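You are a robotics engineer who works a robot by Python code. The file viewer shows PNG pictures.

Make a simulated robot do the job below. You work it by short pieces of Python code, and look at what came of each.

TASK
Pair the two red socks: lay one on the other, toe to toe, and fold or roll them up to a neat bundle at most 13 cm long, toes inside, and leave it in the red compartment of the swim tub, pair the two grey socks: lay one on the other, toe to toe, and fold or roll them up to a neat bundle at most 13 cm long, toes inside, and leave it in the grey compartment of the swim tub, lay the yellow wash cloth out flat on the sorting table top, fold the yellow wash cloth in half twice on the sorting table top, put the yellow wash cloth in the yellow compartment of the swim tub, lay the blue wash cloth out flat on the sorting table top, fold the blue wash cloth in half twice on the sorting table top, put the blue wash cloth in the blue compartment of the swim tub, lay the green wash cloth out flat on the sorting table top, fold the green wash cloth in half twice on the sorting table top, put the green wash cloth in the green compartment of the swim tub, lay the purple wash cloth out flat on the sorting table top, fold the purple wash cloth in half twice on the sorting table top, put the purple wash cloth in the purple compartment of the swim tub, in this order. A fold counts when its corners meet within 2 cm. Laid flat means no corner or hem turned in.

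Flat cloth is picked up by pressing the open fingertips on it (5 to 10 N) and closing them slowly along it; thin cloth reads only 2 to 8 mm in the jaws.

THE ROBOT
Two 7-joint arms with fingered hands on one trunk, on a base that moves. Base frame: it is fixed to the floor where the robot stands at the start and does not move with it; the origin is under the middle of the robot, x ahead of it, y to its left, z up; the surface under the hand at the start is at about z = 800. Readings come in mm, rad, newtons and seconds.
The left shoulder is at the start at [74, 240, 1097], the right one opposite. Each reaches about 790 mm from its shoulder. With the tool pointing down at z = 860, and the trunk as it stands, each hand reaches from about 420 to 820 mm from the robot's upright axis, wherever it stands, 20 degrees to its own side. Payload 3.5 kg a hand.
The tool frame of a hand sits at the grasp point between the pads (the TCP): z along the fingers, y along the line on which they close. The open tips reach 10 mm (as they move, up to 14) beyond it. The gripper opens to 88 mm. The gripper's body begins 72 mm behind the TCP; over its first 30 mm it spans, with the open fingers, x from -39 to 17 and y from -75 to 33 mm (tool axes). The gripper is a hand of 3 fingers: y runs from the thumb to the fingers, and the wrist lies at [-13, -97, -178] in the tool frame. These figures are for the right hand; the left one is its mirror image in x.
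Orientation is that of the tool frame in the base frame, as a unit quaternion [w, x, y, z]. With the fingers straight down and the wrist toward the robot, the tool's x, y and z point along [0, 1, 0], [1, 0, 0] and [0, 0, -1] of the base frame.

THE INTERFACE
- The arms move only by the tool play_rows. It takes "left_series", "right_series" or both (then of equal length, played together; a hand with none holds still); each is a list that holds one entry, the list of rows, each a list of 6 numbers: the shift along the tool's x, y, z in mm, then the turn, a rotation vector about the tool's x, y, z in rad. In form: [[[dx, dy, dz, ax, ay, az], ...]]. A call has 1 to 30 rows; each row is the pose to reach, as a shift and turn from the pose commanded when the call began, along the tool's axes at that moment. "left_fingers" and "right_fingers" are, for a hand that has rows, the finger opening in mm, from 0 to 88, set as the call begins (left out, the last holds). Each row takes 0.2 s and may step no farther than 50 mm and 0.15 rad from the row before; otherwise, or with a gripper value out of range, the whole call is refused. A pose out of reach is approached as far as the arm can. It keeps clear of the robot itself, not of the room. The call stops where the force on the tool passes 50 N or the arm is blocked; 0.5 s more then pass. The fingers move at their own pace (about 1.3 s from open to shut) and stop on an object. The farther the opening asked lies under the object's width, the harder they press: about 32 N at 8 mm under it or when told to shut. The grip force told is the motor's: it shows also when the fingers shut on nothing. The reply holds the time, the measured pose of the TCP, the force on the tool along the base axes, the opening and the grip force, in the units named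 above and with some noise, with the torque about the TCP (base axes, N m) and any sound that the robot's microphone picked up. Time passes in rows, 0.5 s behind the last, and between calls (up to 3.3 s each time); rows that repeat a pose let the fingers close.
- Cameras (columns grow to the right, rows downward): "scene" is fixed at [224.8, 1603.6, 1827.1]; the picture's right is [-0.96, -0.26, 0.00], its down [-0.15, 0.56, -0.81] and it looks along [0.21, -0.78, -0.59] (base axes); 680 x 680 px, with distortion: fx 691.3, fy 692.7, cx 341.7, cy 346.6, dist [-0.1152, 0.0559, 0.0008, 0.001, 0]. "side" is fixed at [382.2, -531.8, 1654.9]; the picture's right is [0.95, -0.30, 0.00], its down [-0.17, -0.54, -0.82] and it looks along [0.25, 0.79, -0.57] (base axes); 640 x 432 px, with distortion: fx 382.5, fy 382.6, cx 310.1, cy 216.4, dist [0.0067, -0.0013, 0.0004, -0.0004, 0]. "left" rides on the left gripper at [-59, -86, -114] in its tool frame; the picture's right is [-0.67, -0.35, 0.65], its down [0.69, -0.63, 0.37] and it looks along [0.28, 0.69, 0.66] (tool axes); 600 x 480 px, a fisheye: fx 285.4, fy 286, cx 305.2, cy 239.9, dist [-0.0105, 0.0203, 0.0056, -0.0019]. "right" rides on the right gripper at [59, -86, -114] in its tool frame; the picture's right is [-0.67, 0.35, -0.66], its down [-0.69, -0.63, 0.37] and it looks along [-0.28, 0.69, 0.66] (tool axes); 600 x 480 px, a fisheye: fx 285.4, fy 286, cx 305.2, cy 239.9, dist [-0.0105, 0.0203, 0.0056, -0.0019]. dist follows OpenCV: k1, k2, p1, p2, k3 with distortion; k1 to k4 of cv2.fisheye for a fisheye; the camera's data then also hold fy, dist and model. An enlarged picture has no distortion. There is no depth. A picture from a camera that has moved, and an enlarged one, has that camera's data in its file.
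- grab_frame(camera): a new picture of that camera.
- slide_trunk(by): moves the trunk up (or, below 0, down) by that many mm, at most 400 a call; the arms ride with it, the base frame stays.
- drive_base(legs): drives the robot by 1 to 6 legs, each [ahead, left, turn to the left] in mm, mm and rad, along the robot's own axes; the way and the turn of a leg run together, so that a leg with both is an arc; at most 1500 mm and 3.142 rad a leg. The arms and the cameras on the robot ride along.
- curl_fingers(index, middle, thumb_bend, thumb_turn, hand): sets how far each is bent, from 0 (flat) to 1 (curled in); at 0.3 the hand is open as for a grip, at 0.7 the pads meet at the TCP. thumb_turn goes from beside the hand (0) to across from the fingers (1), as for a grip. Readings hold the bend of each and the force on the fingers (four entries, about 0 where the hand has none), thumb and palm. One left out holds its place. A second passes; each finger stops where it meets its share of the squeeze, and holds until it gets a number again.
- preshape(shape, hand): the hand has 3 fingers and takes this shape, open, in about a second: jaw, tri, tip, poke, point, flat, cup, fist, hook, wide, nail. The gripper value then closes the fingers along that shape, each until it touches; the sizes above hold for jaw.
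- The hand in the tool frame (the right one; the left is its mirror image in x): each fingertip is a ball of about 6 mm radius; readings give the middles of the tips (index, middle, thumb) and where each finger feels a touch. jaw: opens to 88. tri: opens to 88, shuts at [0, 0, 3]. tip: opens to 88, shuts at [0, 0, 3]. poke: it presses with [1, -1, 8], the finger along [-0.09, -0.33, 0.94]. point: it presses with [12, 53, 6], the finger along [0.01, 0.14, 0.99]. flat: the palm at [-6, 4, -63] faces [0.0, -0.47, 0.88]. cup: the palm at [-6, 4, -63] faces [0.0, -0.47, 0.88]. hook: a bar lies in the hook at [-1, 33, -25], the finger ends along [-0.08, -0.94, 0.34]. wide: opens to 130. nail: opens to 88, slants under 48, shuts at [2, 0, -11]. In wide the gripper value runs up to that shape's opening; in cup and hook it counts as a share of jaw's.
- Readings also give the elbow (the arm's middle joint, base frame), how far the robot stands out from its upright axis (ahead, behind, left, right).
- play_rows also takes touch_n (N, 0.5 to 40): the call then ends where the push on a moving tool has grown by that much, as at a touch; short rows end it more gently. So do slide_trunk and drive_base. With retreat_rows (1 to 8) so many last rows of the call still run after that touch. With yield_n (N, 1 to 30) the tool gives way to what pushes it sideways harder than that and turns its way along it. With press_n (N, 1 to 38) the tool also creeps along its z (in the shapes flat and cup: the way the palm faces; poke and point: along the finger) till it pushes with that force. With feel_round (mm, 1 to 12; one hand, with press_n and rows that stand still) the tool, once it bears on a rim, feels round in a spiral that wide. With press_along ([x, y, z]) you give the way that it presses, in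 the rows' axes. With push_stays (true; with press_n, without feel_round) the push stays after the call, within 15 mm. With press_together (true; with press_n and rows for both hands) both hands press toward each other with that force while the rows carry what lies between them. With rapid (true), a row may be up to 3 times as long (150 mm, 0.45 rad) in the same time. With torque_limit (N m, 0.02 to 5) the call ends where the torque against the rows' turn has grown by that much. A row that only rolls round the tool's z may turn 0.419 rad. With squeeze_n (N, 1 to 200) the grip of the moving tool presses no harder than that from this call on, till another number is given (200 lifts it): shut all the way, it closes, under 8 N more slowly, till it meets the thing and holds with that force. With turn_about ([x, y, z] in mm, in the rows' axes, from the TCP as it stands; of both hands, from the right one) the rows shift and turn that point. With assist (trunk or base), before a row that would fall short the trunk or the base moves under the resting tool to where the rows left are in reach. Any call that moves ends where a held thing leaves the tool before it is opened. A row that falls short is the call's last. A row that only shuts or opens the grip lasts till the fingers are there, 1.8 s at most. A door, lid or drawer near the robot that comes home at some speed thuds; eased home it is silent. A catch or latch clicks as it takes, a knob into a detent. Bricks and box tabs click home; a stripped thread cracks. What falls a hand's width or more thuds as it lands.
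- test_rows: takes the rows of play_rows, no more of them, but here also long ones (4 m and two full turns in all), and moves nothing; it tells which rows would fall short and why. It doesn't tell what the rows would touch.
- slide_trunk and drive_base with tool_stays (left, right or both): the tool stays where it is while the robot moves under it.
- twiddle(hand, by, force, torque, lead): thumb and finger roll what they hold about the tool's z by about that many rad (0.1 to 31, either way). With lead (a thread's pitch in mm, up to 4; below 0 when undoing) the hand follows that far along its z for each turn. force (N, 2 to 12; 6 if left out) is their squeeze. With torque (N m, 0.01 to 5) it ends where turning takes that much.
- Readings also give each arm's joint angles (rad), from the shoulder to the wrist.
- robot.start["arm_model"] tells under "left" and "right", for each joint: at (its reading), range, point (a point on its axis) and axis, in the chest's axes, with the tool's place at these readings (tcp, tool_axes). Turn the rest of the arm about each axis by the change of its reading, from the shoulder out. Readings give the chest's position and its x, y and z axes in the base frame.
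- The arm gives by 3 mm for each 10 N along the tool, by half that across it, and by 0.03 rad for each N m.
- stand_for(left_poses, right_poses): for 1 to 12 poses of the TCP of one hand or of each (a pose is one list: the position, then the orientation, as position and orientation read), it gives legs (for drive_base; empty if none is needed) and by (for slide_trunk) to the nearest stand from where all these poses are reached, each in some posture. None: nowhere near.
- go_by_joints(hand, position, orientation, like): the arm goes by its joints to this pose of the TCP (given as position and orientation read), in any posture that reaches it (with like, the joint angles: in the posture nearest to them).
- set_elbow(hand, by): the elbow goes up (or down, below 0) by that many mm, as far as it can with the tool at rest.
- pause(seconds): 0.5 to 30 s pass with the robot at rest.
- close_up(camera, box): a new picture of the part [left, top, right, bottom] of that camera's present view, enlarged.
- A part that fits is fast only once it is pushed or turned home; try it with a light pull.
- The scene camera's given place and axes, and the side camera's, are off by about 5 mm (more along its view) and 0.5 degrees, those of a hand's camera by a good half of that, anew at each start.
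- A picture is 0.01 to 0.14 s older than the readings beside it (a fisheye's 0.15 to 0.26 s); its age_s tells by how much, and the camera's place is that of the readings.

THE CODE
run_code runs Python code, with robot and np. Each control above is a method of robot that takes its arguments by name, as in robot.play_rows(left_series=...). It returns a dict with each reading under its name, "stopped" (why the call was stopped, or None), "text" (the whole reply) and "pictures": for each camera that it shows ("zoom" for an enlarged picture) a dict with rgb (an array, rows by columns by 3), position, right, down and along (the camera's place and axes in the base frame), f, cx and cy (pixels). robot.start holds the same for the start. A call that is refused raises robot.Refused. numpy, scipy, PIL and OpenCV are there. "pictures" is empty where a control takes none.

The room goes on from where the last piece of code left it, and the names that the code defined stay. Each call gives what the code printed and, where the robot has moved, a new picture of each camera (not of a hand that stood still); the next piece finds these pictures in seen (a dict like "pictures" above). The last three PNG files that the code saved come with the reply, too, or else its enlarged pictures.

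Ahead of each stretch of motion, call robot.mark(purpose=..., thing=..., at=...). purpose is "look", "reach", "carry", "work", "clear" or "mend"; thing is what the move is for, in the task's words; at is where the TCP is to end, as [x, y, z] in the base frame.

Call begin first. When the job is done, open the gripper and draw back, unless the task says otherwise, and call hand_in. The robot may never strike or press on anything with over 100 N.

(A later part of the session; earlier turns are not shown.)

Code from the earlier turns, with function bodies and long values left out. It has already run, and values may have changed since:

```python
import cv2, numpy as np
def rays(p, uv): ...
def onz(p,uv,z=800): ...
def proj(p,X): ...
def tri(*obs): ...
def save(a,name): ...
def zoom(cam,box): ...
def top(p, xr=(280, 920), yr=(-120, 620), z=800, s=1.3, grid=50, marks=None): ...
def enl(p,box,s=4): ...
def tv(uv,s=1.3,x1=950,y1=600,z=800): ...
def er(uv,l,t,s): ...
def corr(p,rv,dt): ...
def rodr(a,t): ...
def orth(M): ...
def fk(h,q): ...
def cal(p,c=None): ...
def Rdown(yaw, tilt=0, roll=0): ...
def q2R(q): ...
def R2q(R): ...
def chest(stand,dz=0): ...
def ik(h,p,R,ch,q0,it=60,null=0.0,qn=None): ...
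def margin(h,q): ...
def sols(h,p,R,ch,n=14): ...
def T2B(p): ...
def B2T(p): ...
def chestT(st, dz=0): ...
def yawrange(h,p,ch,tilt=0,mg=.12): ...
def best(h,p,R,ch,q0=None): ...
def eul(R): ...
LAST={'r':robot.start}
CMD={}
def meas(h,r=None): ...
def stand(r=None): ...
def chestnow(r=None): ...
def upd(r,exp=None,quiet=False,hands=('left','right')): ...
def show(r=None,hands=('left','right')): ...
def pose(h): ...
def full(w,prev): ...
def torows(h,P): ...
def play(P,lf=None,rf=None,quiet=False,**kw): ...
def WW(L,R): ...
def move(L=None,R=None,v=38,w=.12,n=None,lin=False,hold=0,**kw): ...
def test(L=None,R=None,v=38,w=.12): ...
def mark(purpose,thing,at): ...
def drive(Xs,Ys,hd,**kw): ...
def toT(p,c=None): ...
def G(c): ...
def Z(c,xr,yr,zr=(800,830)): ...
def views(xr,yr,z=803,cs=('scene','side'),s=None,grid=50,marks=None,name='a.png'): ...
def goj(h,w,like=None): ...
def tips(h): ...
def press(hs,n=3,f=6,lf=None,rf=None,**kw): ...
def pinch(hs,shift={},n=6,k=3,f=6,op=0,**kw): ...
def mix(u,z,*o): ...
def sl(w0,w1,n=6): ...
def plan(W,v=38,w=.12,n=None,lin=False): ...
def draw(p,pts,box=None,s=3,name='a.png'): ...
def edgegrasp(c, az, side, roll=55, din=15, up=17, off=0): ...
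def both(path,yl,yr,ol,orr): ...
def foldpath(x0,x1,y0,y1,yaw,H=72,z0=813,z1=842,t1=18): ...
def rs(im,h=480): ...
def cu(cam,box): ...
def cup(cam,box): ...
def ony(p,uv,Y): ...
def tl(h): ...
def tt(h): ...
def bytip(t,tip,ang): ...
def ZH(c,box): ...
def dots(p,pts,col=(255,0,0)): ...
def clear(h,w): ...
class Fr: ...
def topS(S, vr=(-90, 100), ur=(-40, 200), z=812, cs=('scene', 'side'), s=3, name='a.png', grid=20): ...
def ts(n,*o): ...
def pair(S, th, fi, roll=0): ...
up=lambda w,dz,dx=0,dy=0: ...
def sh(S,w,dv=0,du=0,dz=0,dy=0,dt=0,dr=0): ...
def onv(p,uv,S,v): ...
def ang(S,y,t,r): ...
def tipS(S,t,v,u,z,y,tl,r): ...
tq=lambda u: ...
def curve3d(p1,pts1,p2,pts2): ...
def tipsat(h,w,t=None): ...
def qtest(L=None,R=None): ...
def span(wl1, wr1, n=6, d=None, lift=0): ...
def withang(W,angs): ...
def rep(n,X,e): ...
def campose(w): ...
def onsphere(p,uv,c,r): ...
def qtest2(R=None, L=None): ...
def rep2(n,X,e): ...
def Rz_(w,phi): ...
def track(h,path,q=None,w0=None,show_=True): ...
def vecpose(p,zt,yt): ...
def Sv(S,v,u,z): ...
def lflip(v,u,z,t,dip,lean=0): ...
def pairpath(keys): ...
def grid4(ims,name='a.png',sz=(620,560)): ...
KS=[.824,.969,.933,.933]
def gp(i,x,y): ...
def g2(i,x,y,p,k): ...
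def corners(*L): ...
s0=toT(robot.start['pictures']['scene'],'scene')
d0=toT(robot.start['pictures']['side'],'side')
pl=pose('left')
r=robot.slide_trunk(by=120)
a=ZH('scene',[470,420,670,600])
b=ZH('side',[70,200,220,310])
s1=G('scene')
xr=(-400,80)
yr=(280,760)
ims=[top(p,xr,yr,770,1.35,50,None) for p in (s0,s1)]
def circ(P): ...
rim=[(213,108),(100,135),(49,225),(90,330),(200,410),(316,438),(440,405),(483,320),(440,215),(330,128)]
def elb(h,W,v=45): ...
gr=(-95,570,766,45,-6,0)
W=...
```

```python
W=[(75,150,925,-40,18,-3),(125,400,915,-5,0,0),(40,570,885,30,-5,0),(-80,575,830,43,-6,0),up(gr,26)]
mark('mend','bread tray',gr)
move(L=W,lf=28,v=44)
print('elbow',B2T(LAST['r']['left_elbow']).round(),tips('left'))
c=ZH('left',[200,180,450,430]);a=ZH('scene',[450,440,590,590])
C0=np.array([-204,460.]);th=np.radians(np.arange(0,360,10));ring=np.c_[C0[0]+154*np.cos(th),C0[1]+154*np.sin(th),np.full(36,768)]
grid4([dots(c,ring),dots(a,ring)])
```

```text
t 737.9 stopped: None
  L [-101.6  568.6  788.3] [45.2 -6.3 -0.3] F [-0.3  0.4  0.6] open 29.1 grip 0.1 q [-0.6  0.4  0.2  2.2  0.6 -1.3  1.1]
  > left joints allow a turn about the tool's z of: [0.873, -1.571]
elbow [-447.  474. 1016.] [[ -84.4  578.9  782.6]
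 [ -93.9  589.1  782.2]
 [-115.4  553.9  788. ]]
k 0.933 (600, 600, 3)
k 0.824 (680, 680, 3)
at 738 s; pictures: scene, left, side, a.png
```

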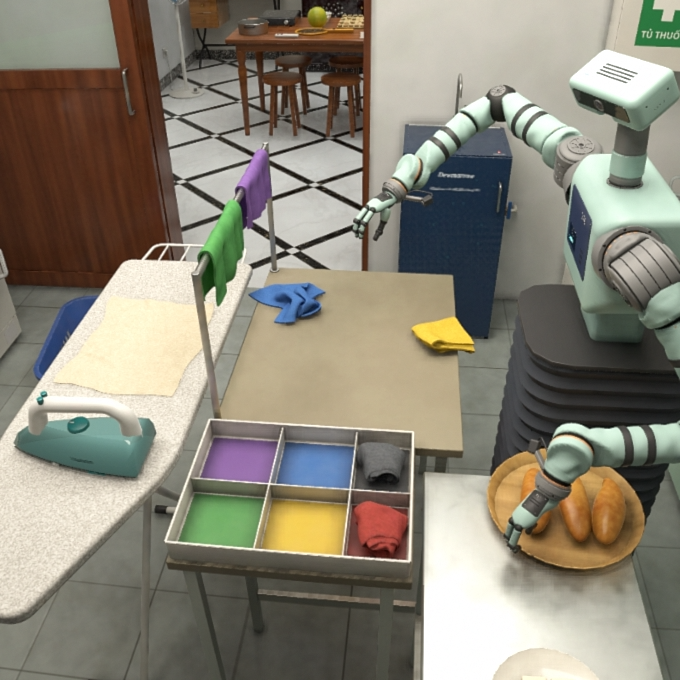

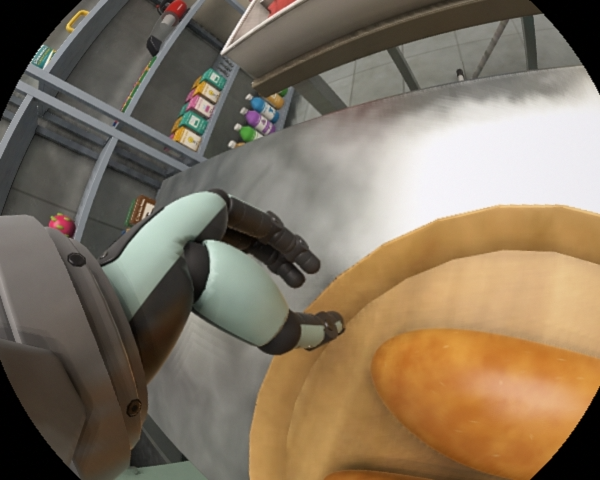

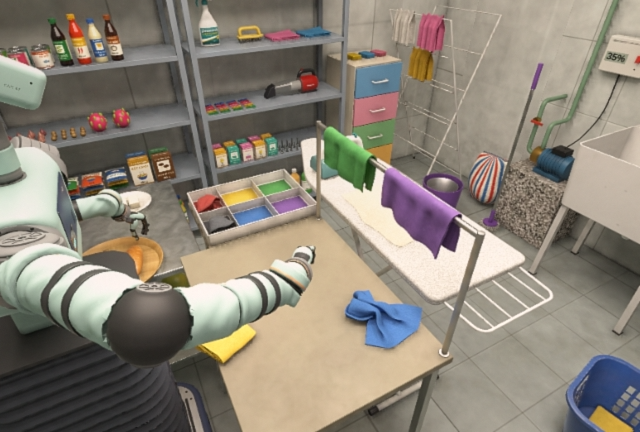

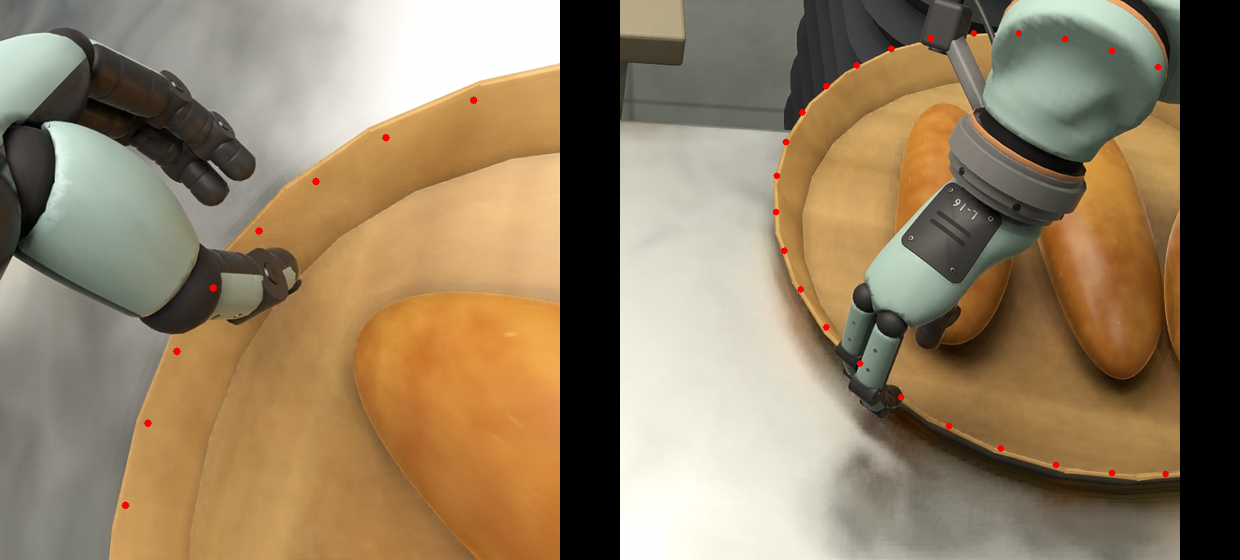

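```python
gr=(-97,569,769,45,-12,0)
move(L=[gr],n=4,quiet=True)
play({'left':np.array([gr]*5)},lf=0,squeeze_n=7)
end=(gr[0]+86-6,gr[1]+89+6,gr[2],48,-12,0)
print(qtest(L=[end]));elb('left',[end])
move(L=[end],v=14)
s1=G('scene');ims=[top(p,xr,yr,770,1.35,50,None) for p in (s0,s1)];save(np.concatenate(ims,1),'a.png')
```

```text
t 740.5 stopped: None
  L [-97.2 569.4 769.8] [ 45.3 -12.2   0. ] F [ 1.5 -0.1  0.1] open 1.3 grip 0.1 q [-0.6  0.5  0.2  2.1  0.7 -1.4  1.1]
  > left joints allow a turn about the tool's z of: [4.887, -2.967]
every row is in reach
left elbow lowest [-344.  536.  999.    0.] end [-335.  539.  999.    0.] maxerr 0.0 q [-0.3  0.6  0.3  1.7  0.8 -1.4  1. ]
t 743.2 stopped: None
  L [-18.3 663.  769.6] [ 47.9 -12.4  -0.1] F [-0.8 -1.4 -0.2] open 0.0 grip 6.8 q [-0.3  0.7  0.3  1.7  0.9 -1.4  1. ]
  > left joints allow a turn about the tool's z of: [2.269, -2.269]
at 743 s; pictures: scene, left, side, a.png
```

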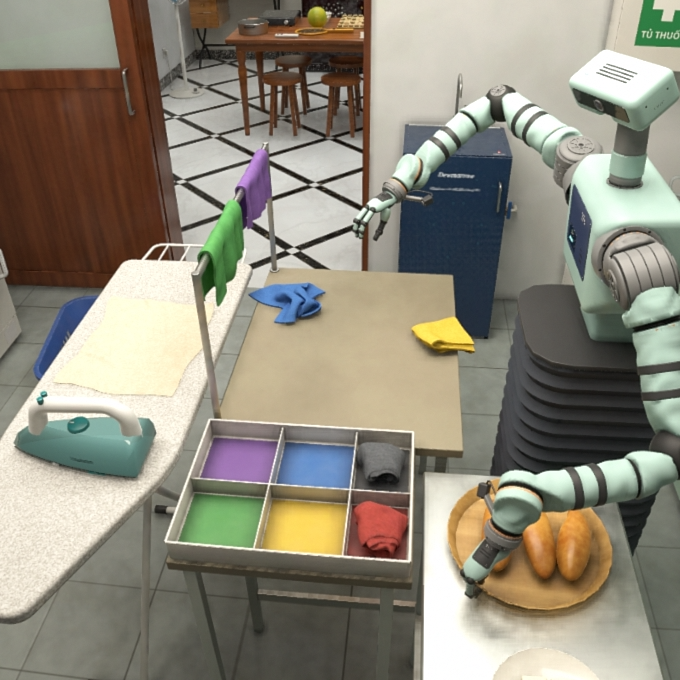

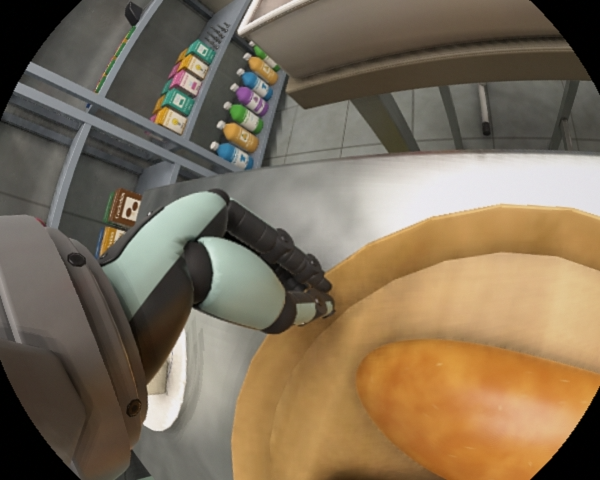

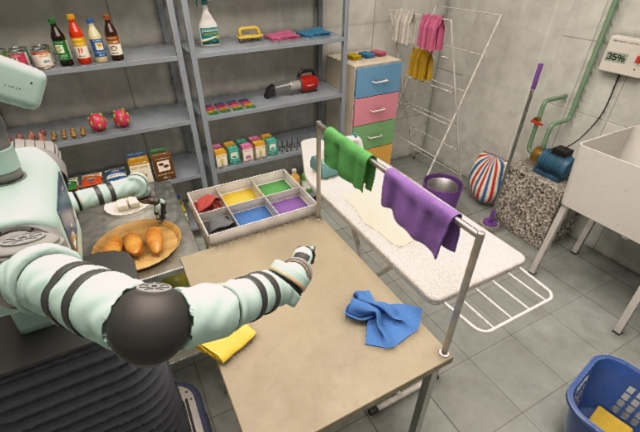

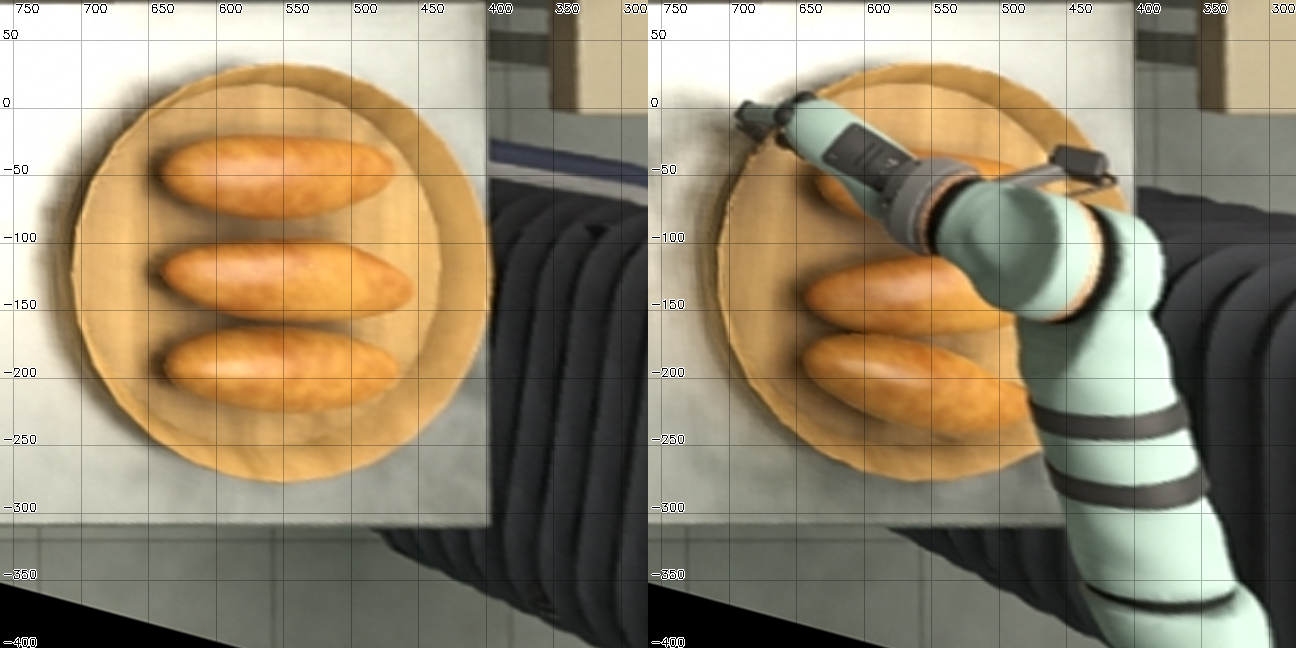

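```python
pl=pose('left');g=np.array([-12,-7,811.]);hd=np.array([np.cos(np.radians(-77)),np.sin(np.radians(-77)),0])
L3=(*(g-42*hd),-77,39,-5);Lg=(*g,-77,39,-5)
W=[up(pl,50),(40,610,895,25,-8,0),(135,420,915,-20,0,0),(85,230,900,-58,20,0),(-14,100,842,-75,36,-4),L3]
elb('left',W+[Lg]);print(qtest2(L=W+[Lg]));print([np.round(x) for x in clear('left',Lg)[1::2]])
WR=[(240,-130,1030,46,25,0)]*3+[(240,-135,1000,42,25,0),(240,-140,970,38,25,0),(240,-145,950,35,25,0)]
elb('right',WR)
```

```text
left elbow lowest [-84. 440. 995.   0.] end [-84. 440. 995.   0.] maxerr 0.0 q [ 0.6  0.4 -1.4  1.6  0.6  0.1  0. ]
every row is in reach
[array([  9., 102., 817.]), array([-26., 181., 887.]), array([-91., 120., 849.])]
right elbow lowest [-103. -388. 1197.    0.] end [-103. -388. 1197.    0.] maxerr 0.0 q [ 0.9  1.3 -1.3  1.8  0.5 -0.1  1. ]
at 743 s; pictures: scene, side
```

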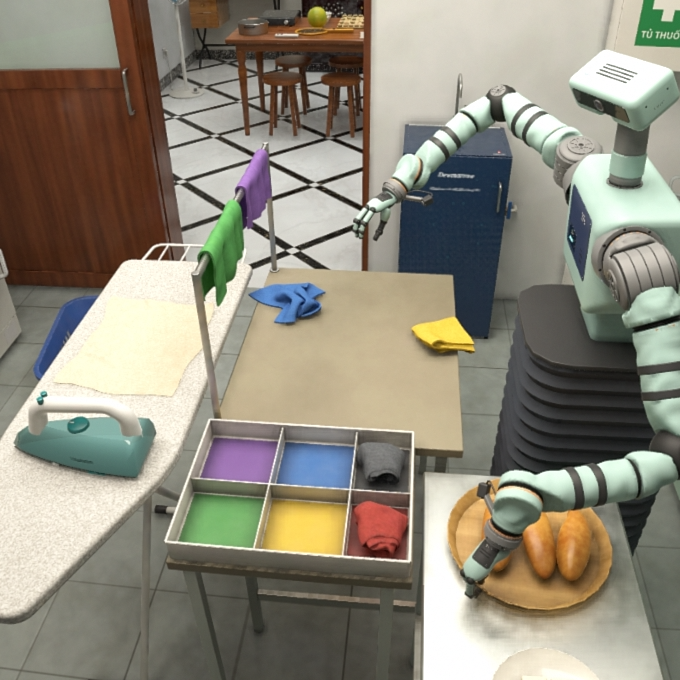

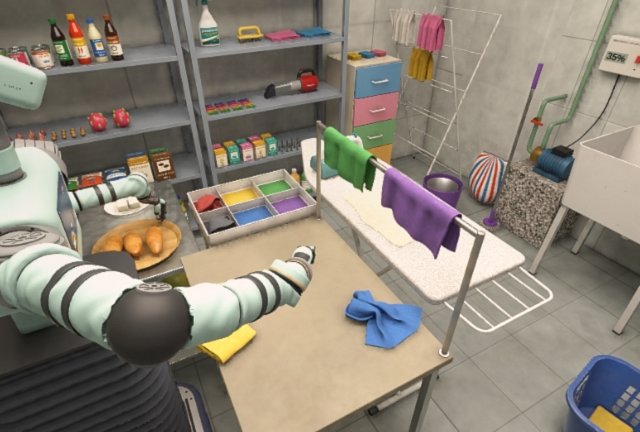

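```python
mark('clear','bread tray',W[0])
move(L=[pl,up(pl,14),up(pl,48)],lf=22,n=4,squeeze_n=200,quiet=True)
mark('reach','yellow wash cloth',Lg)
move(L=W[1:],lf=60,v=44)
print('elbow',B2T(LAST['r']['left_elbow']).round(),tips('left'))
a=Z('scene',(-60,80),(-70,70),(780,840));b=Z('side',(-60,100),(-120,80),(780,840));c=ZH('left',[250,170,450,370]);grid4([a,b,dots(c,[g])])
```

```text
t 750.2 stopped: None
  L [-18.3  36.6 813.9] [-76.9  39.2  -5. ] F [-0.6 -0.5 -0.4] open 59.3 grip 0.0 q [ 0.   0.2 -0.7  1.7  1.6 -0.9 -1.1]
  > left joints allow a turn about the tool's z of: [5.934, -0.524]
elbow [-262.  399.  930.] [[-17.3   6.6 835.1]
 [ -2.9   8.8 833.6]
 [-24.1  62.  788.4]]
k 0.824 (680, 680, 3)
k 0.969 (435, 640, 3)
k 0.933 (600, 600, 3)
at 750 s; pictures: scene, left, side, a.png
```

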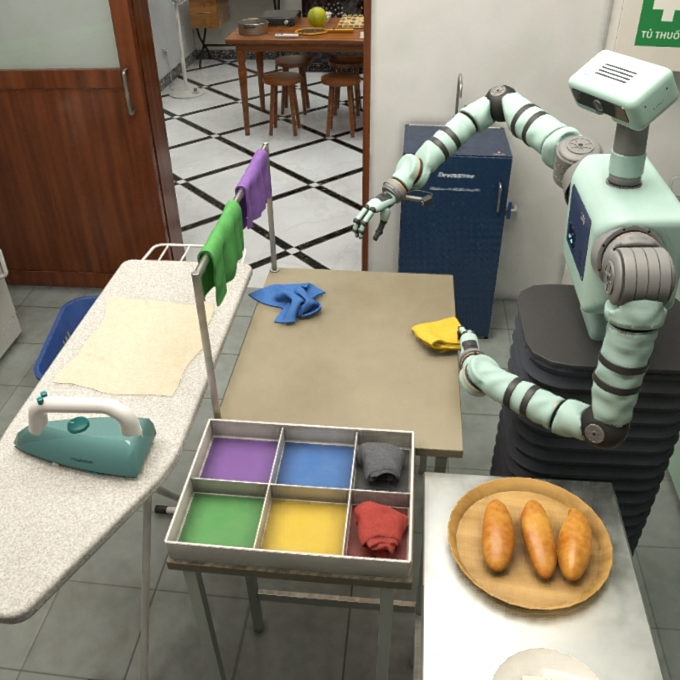

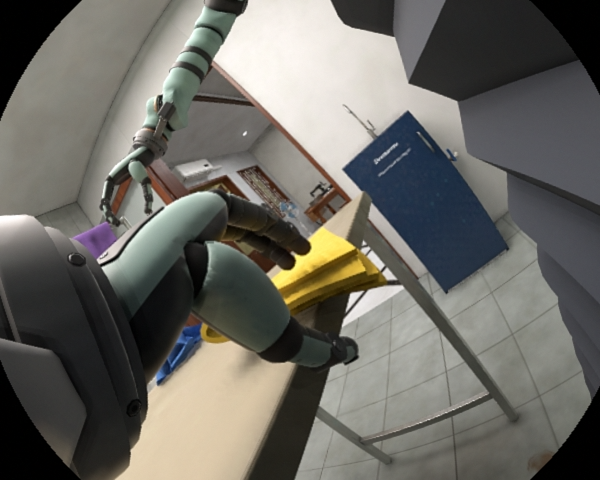

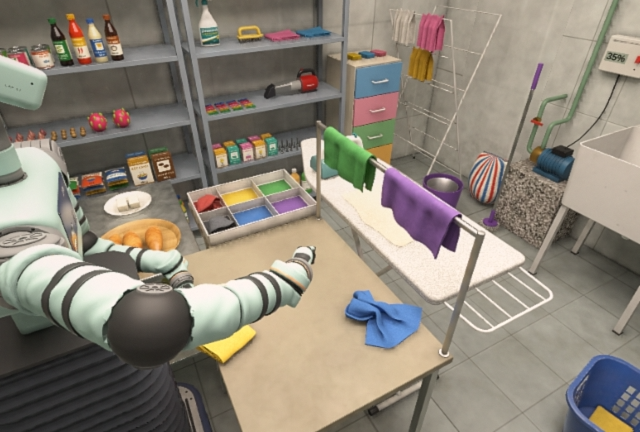

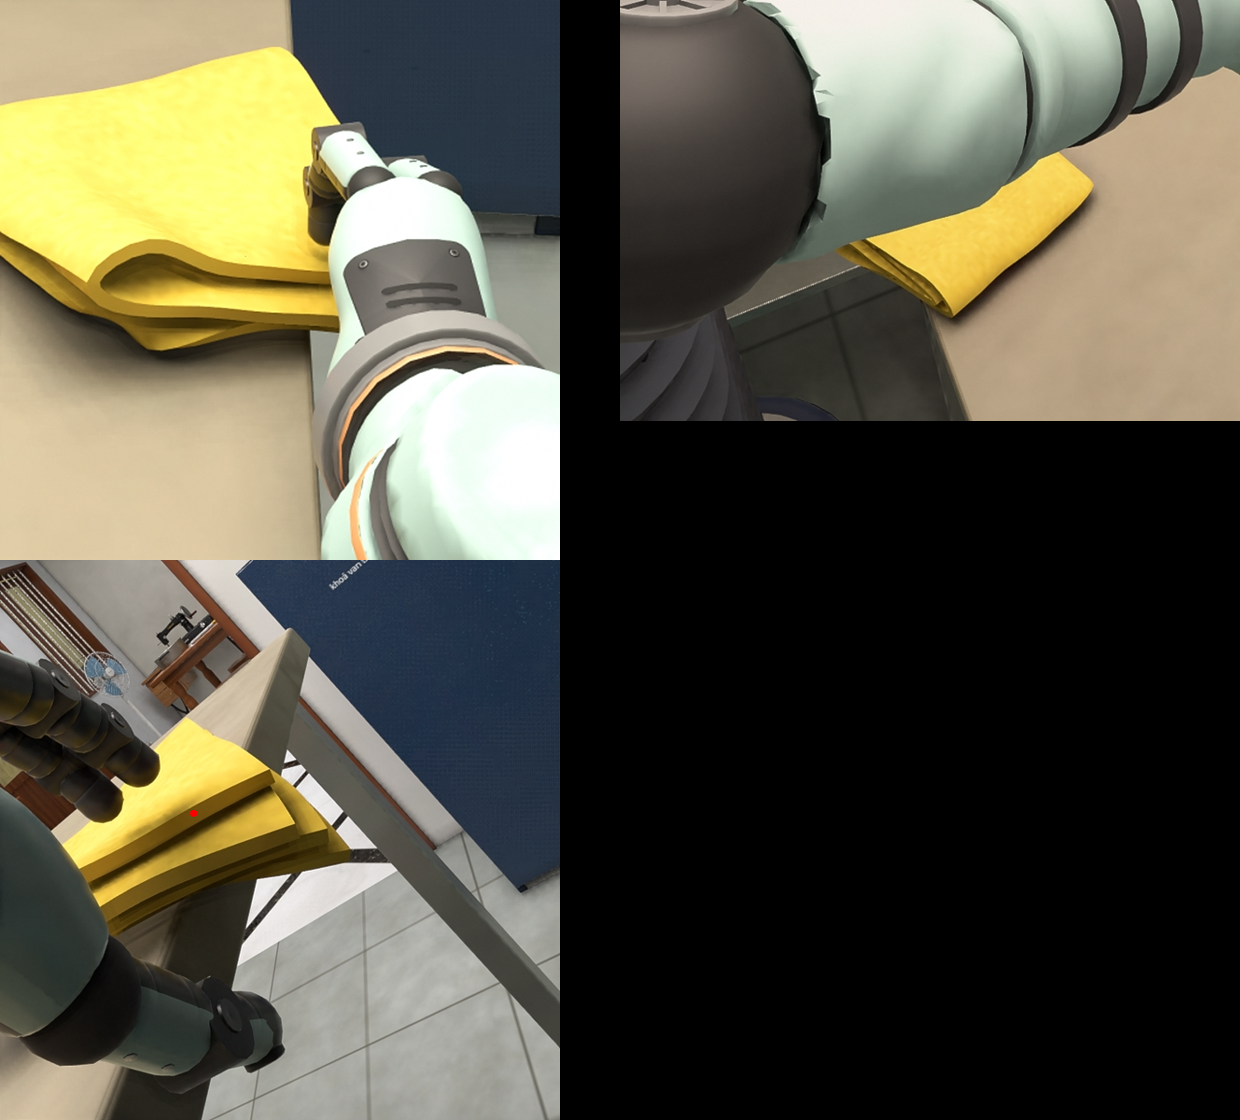

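```python
Lg=(-13,-8,809,-77,39,-5)
move(L=[Lg],n=4,quiet=True)
c1=ZH('left',[250,170,450,370])
play({'left':np.array([up(Lg,1),up(Lg,4),up(Lg,8),up(Lg,12),up(Lg,13),up(Lg,13)])},lf=0)
c=ZH('left',[250,190,430,370]);a=Z('scene',(-60,120),(-100,70),(780,840));grid4([c1,c,a])
```

```text
t 753.1 stopped: None
  L [-13.4  -6.3 819.6] [-76.7  39.1  -5.1] F [-1.3  0.5  0. ] open 20.3 grip 0.1 q [ 0.2  0.2 -0.9  1.7  1.5 -0.6 -1. ]
  > left joints allow a turn about the tool's z of: [6.109, -0.524]
k 0.933 (600, 600, 3)
k 0.933 (600, 600, 3)
k 0.824 (680, 680, 3)
at 754 s; pictures: scene, left, side, a.png
```

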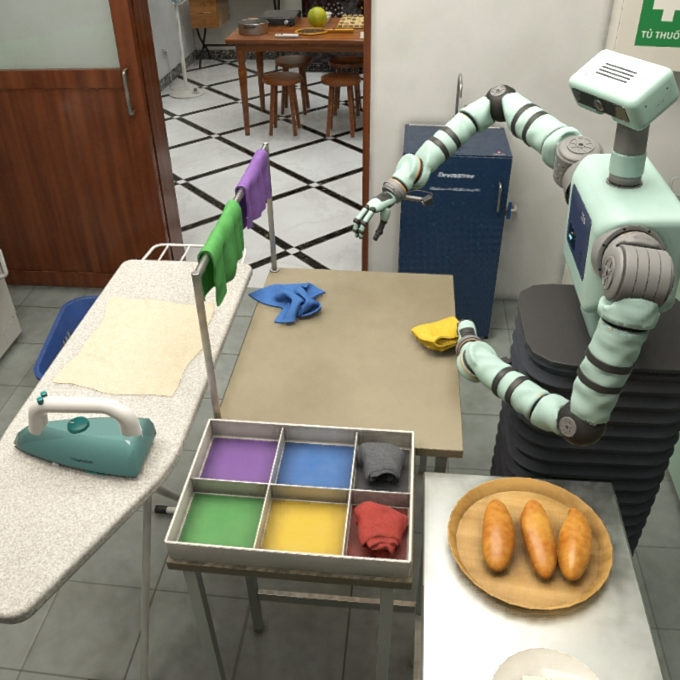

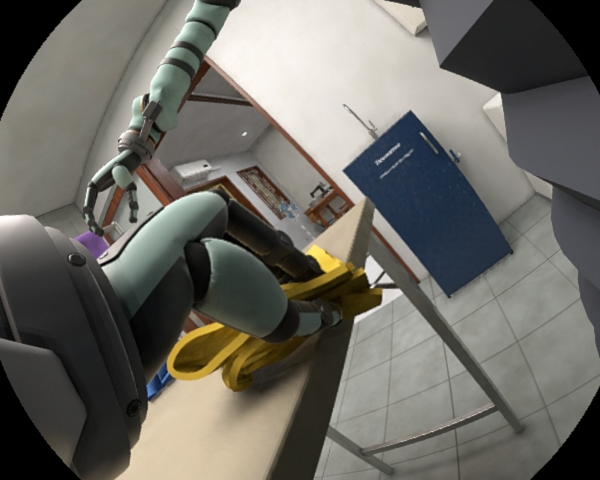

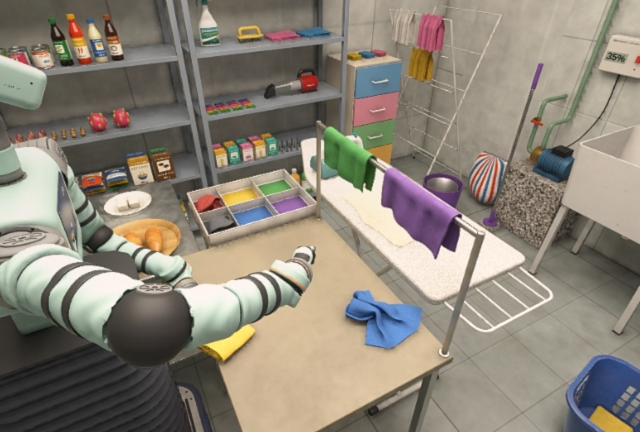

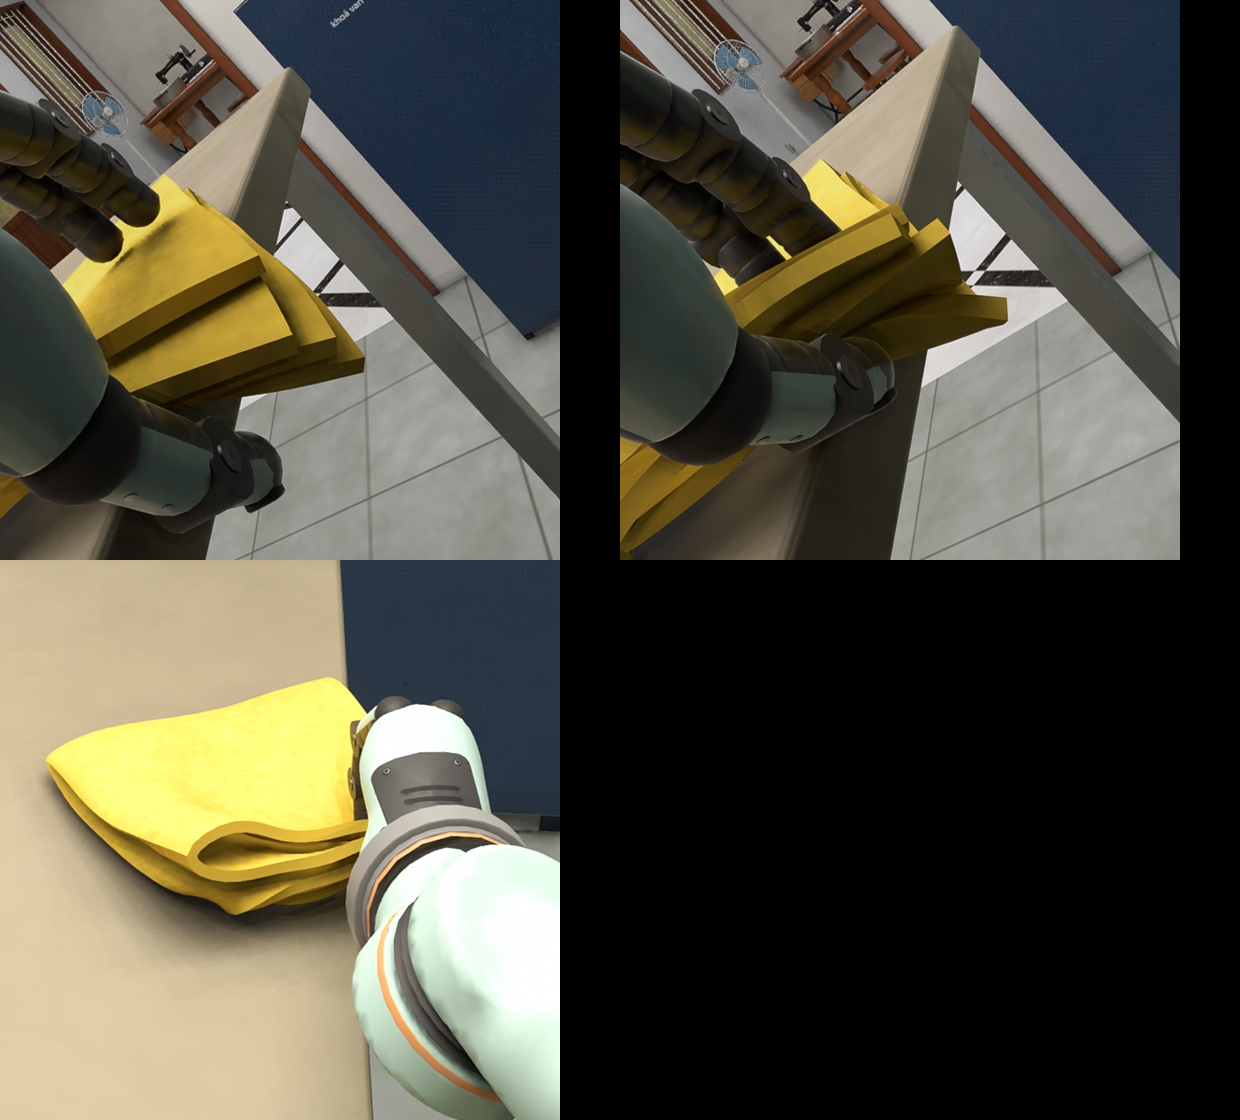

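```python
W=[(2,-6,865,-77,39,-14),(50,10,945,-68,39,-30),(150,200,990,-45,39,-35),(260,430,1000,-22,39,-35)]
print(qtest(L=W));elb('left',W)
mark('carry','yellow wash cloth',(261,563,850))
move(L=W,v=36)
print('elbow',B2T(LAST['r']['left_elbow']).round())
a=Z('scene',(180,400),(380,560),(840,1010));b=Z('side',(180,400),(380,560),(840,1010));c=G('left');d=G('right');grid4([a,b,c,d])
```

```text
every row is in reach
left elbow lowest [-174.  420.  947.    0.] end [-111.  488. 1002.    0.] maxerr 0.0 q [ 0.5  0.5  0.4  1.3  2.1 -1.5 -0.4]
t 758.9 stopped: None
  L [256.5 432.7 998.3] [-21.4  38.9 -35.5] F [ 0.1 -1.  -0.3] open 0.0 grip 32.1 q [ 0.4  0.8 -0.1  1.3  2.4 -1.1 -0.6]
  > left joints allow a turn about the tool's z of: [1.047, -0.698]
elbow [-140.  563. 1041.]
k 0.824 (680, 680, 3)
k 0.969 (435, 640, 3)
k 1.033 (480, 600, 3)
k 1.033 (480, 600, 3)
at 760 s; pictures: scene, left, side, a.png
```

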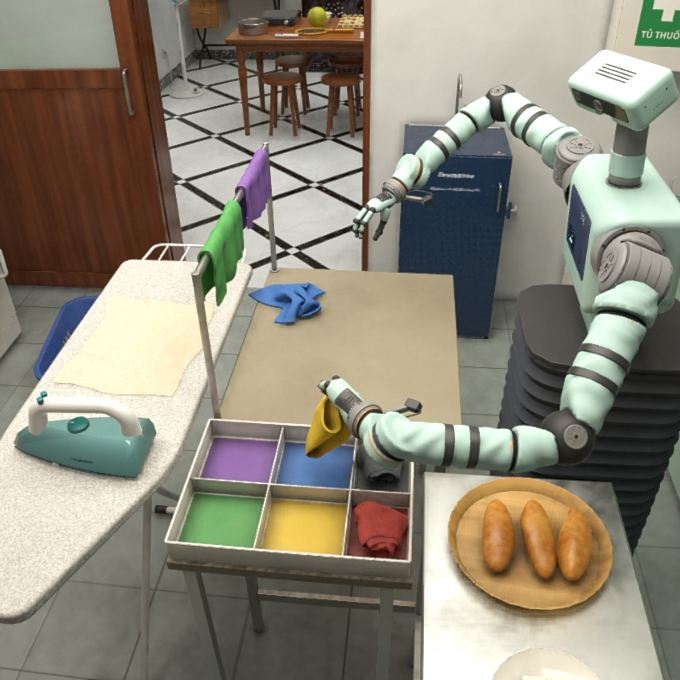

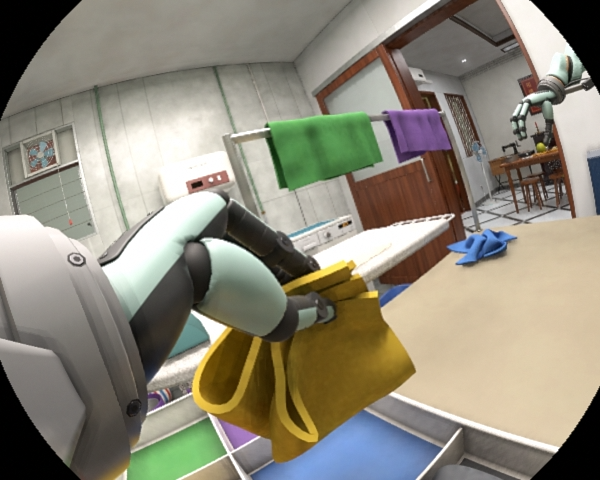

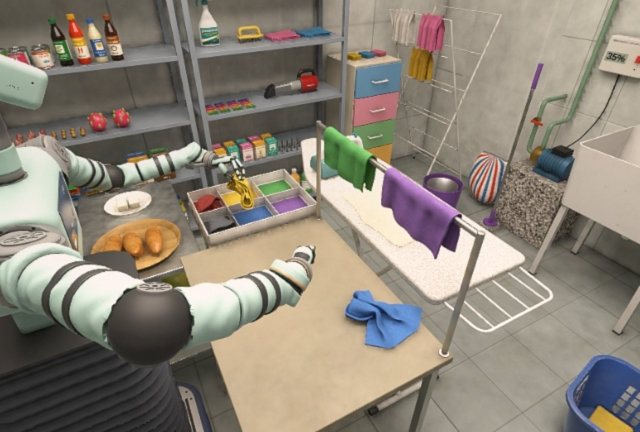

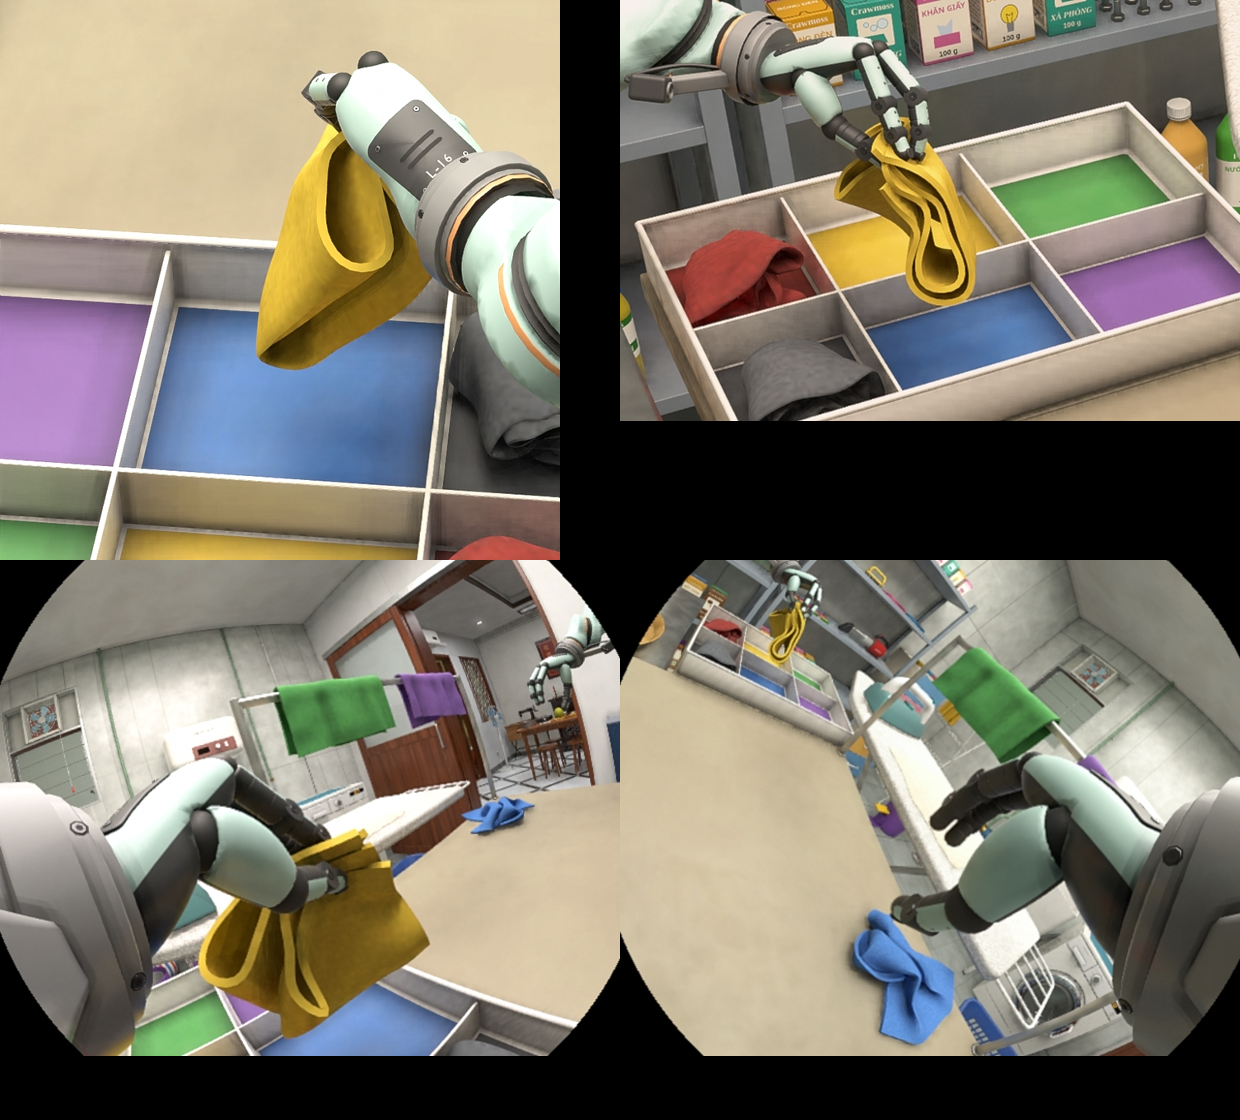

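```python
KS=[.824,.969,1.033,1.033];p=pose('left')
for nm,o in (('closed',[gp(0,264,357),gp(2,287,1036)]),('lowhem',[gp(1,836,196),gp(2,325,1015)]),('uploop',[gp(0,362,268),gp(2,225,985)]),('spine open',[gp(1,940,303),gp(2,429,942)])):
    X,e=tri(*o);print(nm,X.round(),e,'rel',(X-p[:3]).round(),'tool',(Rdown(*p[3:]).T@(X-p[:3])).round())
for uv in ((117,470),(430,491),(168,250)): print(onz(*gp(0,*uv),z=846).round())
for uv in ((1031,241),(838,292),(961,154),(783,198)): print(onz(*gp(1,*uv),z=846).round())
```

```text
closed [303. 489. 876.] [7.9, 7.9] rel [  46.   56. -122.] tool [119. -60.  49.]
lowhem [220. 480. 948.] [0.4, 0.4] rel [-36.  47. -51.] tool [ 29. -72. -11.]
uploop [254. 508. 967.] [1.2, 1.2] rel [ -2.  75. -31.] tool [ 60. -43. -35.]
spine open [255. 377. 903.] [2.5, 2.5] rel [ -1. -55. -95.] tool [  7. -45. 100.]
[374. 533. 846.]
[220. 532. 846.]
[376. 376. 846.]
[374. 513. 846.]
[218. 515. 846.]
[373. 670. 846.]
[220. 671. 846.]
at 760 s; pictures: none, as the robot has not moved
```

```python
A=(322,628,985,28,8,-50)
W=[(292,540,1003,0,25,-44),A]
W2=[(316,622,945,24,14,-44),(298,602,905,12,25,-30),(276,578,870,-2,34,-14),(261,563,852,-10,37,-5)]
print(qtest(L=W+W2))
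move(L=W,v=32)
print('elbow',B2T(LAST['r']['left_elbow']).round())
a=Z('scene',(220,400),(530,690),(810,1000));b=Z('side',(220,400),(530,690),(810,1000));c=G('left');d=ZH('right',[110,0,250,140]);grid4([a,b,c,d])
```

```text
every row is in reach
t 762.7 stopped: None
  L [320.3 626.9 984.4] [ 28.4   7.9 -50.5] F [ 0.3 -0.6 -0.1] open 0.0 grip 31.7 q [ 0.6  1.  -0.3  0.9  2.2 -0.7  0.1]
  > left joints allow a turn about the tool's z of: [0.349, -1.396]
elbow [-113.  594. 1114.]
k 0.824 (680, 680, 3)
k 0.969 (435, 640, 3)
k 1.033 (480, 600, 3)
k 0.933 (600, 600, 3)
at 763 s; pictures: scene, left, side, a.png
```

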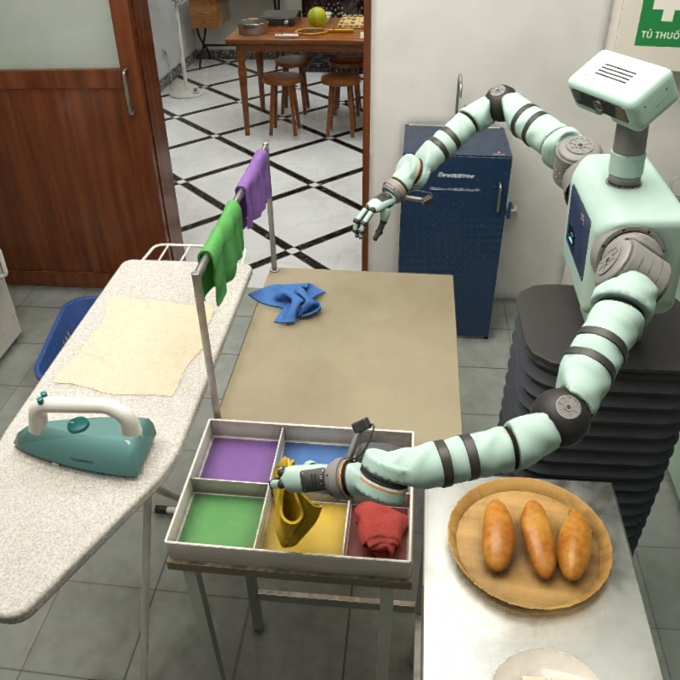

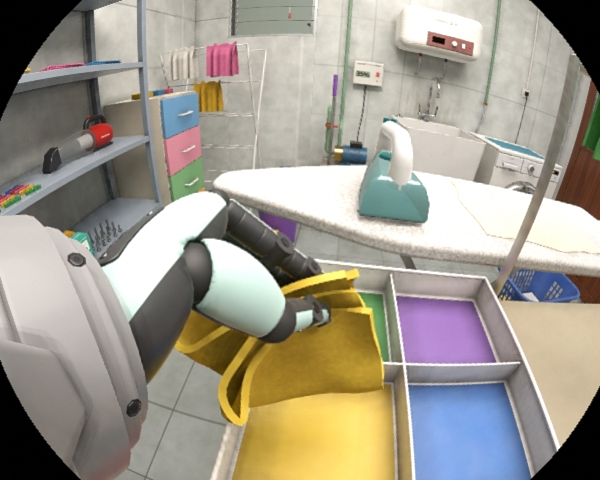

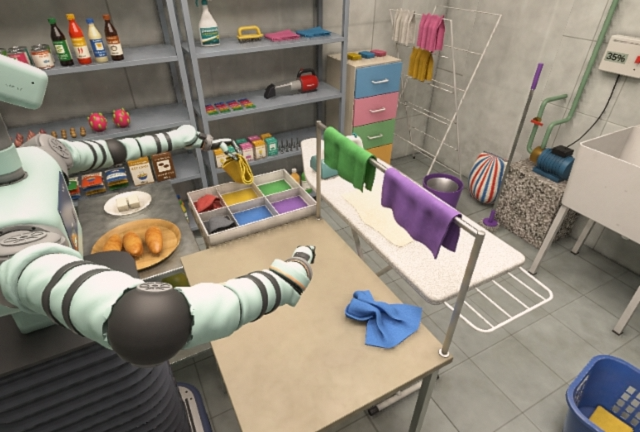

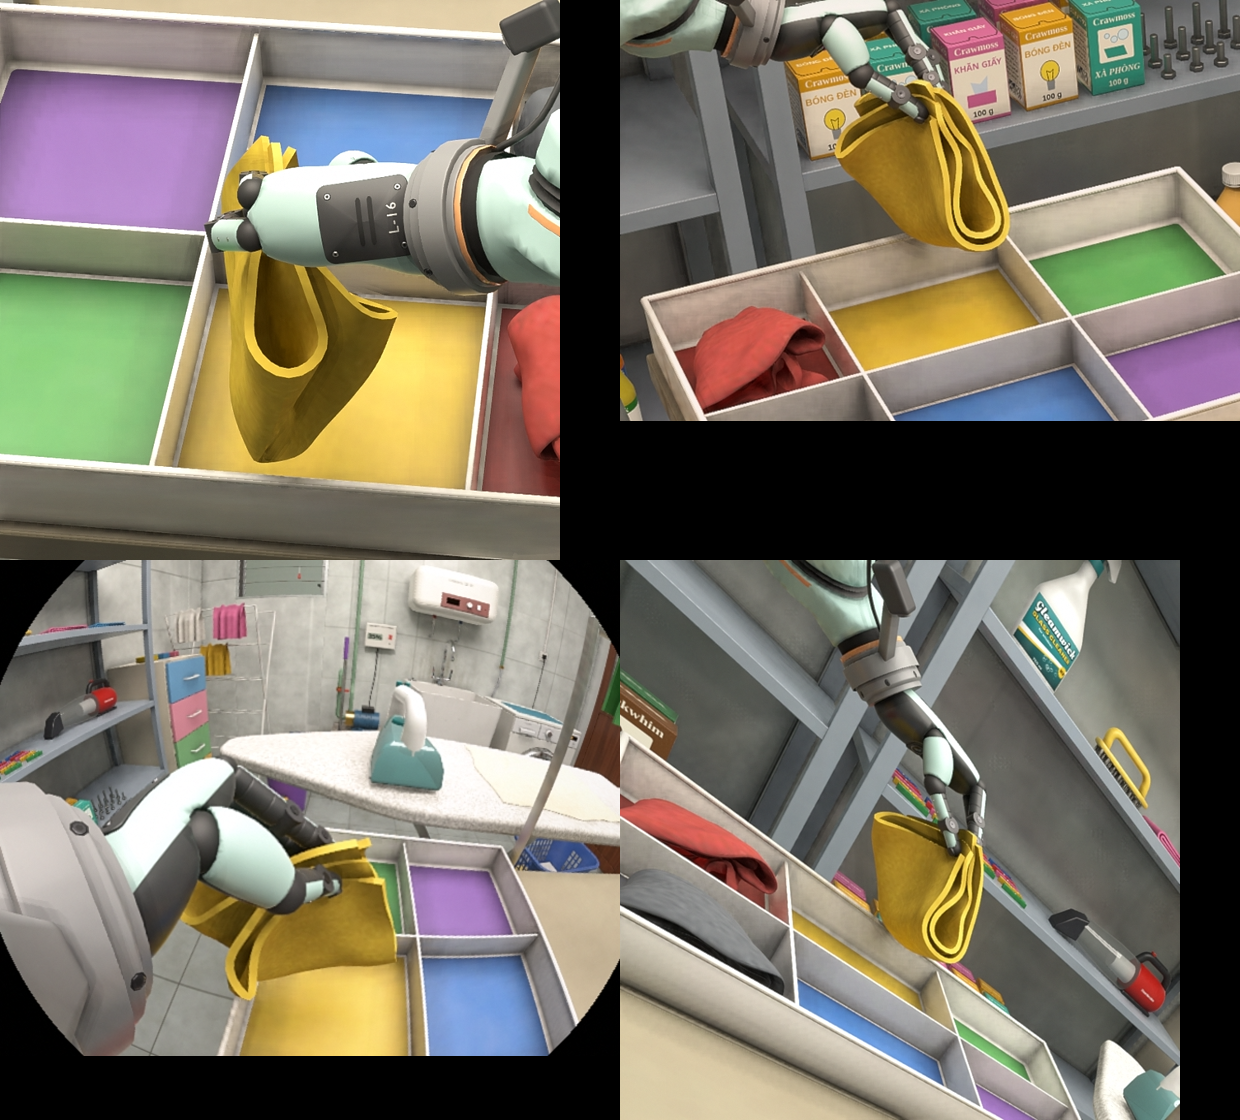

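```python
KS=[.824,.969,1.033,.933];p=pose('left')
for nm,o in (('closed',[gp(0,265,460),gp(1,903,230),gp(3,888,932)]),('lowhem',[gp(0,393,315),gp(1,838,152),gp(3,875,815)]),('uploop',[gp(0,290,375),gp(2,182,920)]),('spine open',[gp(1,988,248),gp(3,945,961)])):
    X,e=tri(*o);print(nm,X.round(),e,'rel',(X-p[:3]).round(),'tool',(Rdown(*p[3:]).T@(X-p[:3])).round())
```

```text
closed [313. 681. 850.] [7.8, 10.3, 5.8] rel [  -8.   54. -135.] tool [137.  -0.  48.]
lowhem [257. 660. 942.] [1.3, 1.4, 2.6] rel [-63.  33. -43.] tool [ 66. -46. -22.]
uploop [295. 706. 948.] [4.4, 4.4] rel [-25.  79. -37.] tool [ 82.  10. -38.]
spine open [333. 558. 893.] [2.8, 2.8] rel [ 13. -69. -92.] tool [ 24. -33. 108.]
at 763 s; pictures: none, as the robot has not moved
```

```python
W=[(338,617,958,26,9,-48),(326,607,926,18,16,-40),(302,591,896,8,24,-26),(279,575,870,-3,28,-13),(266,565,854,-9,29,-5)]
print(qtest(L=W));print([np.round(x) for x in clear('left',W[-1])[1::2]])
move(L=W,v=20)
print('elbow',B2T(LAST['r']['left_elbow']).round())
a=Z('scene',(200,390),(515,690),(800,860));b=Z('side',(200,390),(515,690),(800,860));c=G('left');d=ZH('right',[110,40,210,140]);grid4([a,b,c,d])
```

```text
every row is in reach
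[array([176., 625., 877.]), array([102., 620., 961.]), array([127., 538., 916.])]
t 765.7 stopped: None
  L [265.9 562.3 853.7] [-8.6 29.1 -5.3] F [-0.3  0.1  0.2] open 0.0 grip 31.7 q [ 0.3  0.9 -0.2  1.2  1.9 -0.4 -0.8]
  > left joints allow a turn about the tool's z of: [1.047, 0.0]
elbow [-175.  571. 1039.]
k 0.824 (680, 680, 3)
k 0.969 (435, 640, 3)
k 1.033 (480, 600, 3)
k 0.933 (600, 600, 3)
at 766 s; pictures: scene, left, side, a.png
```

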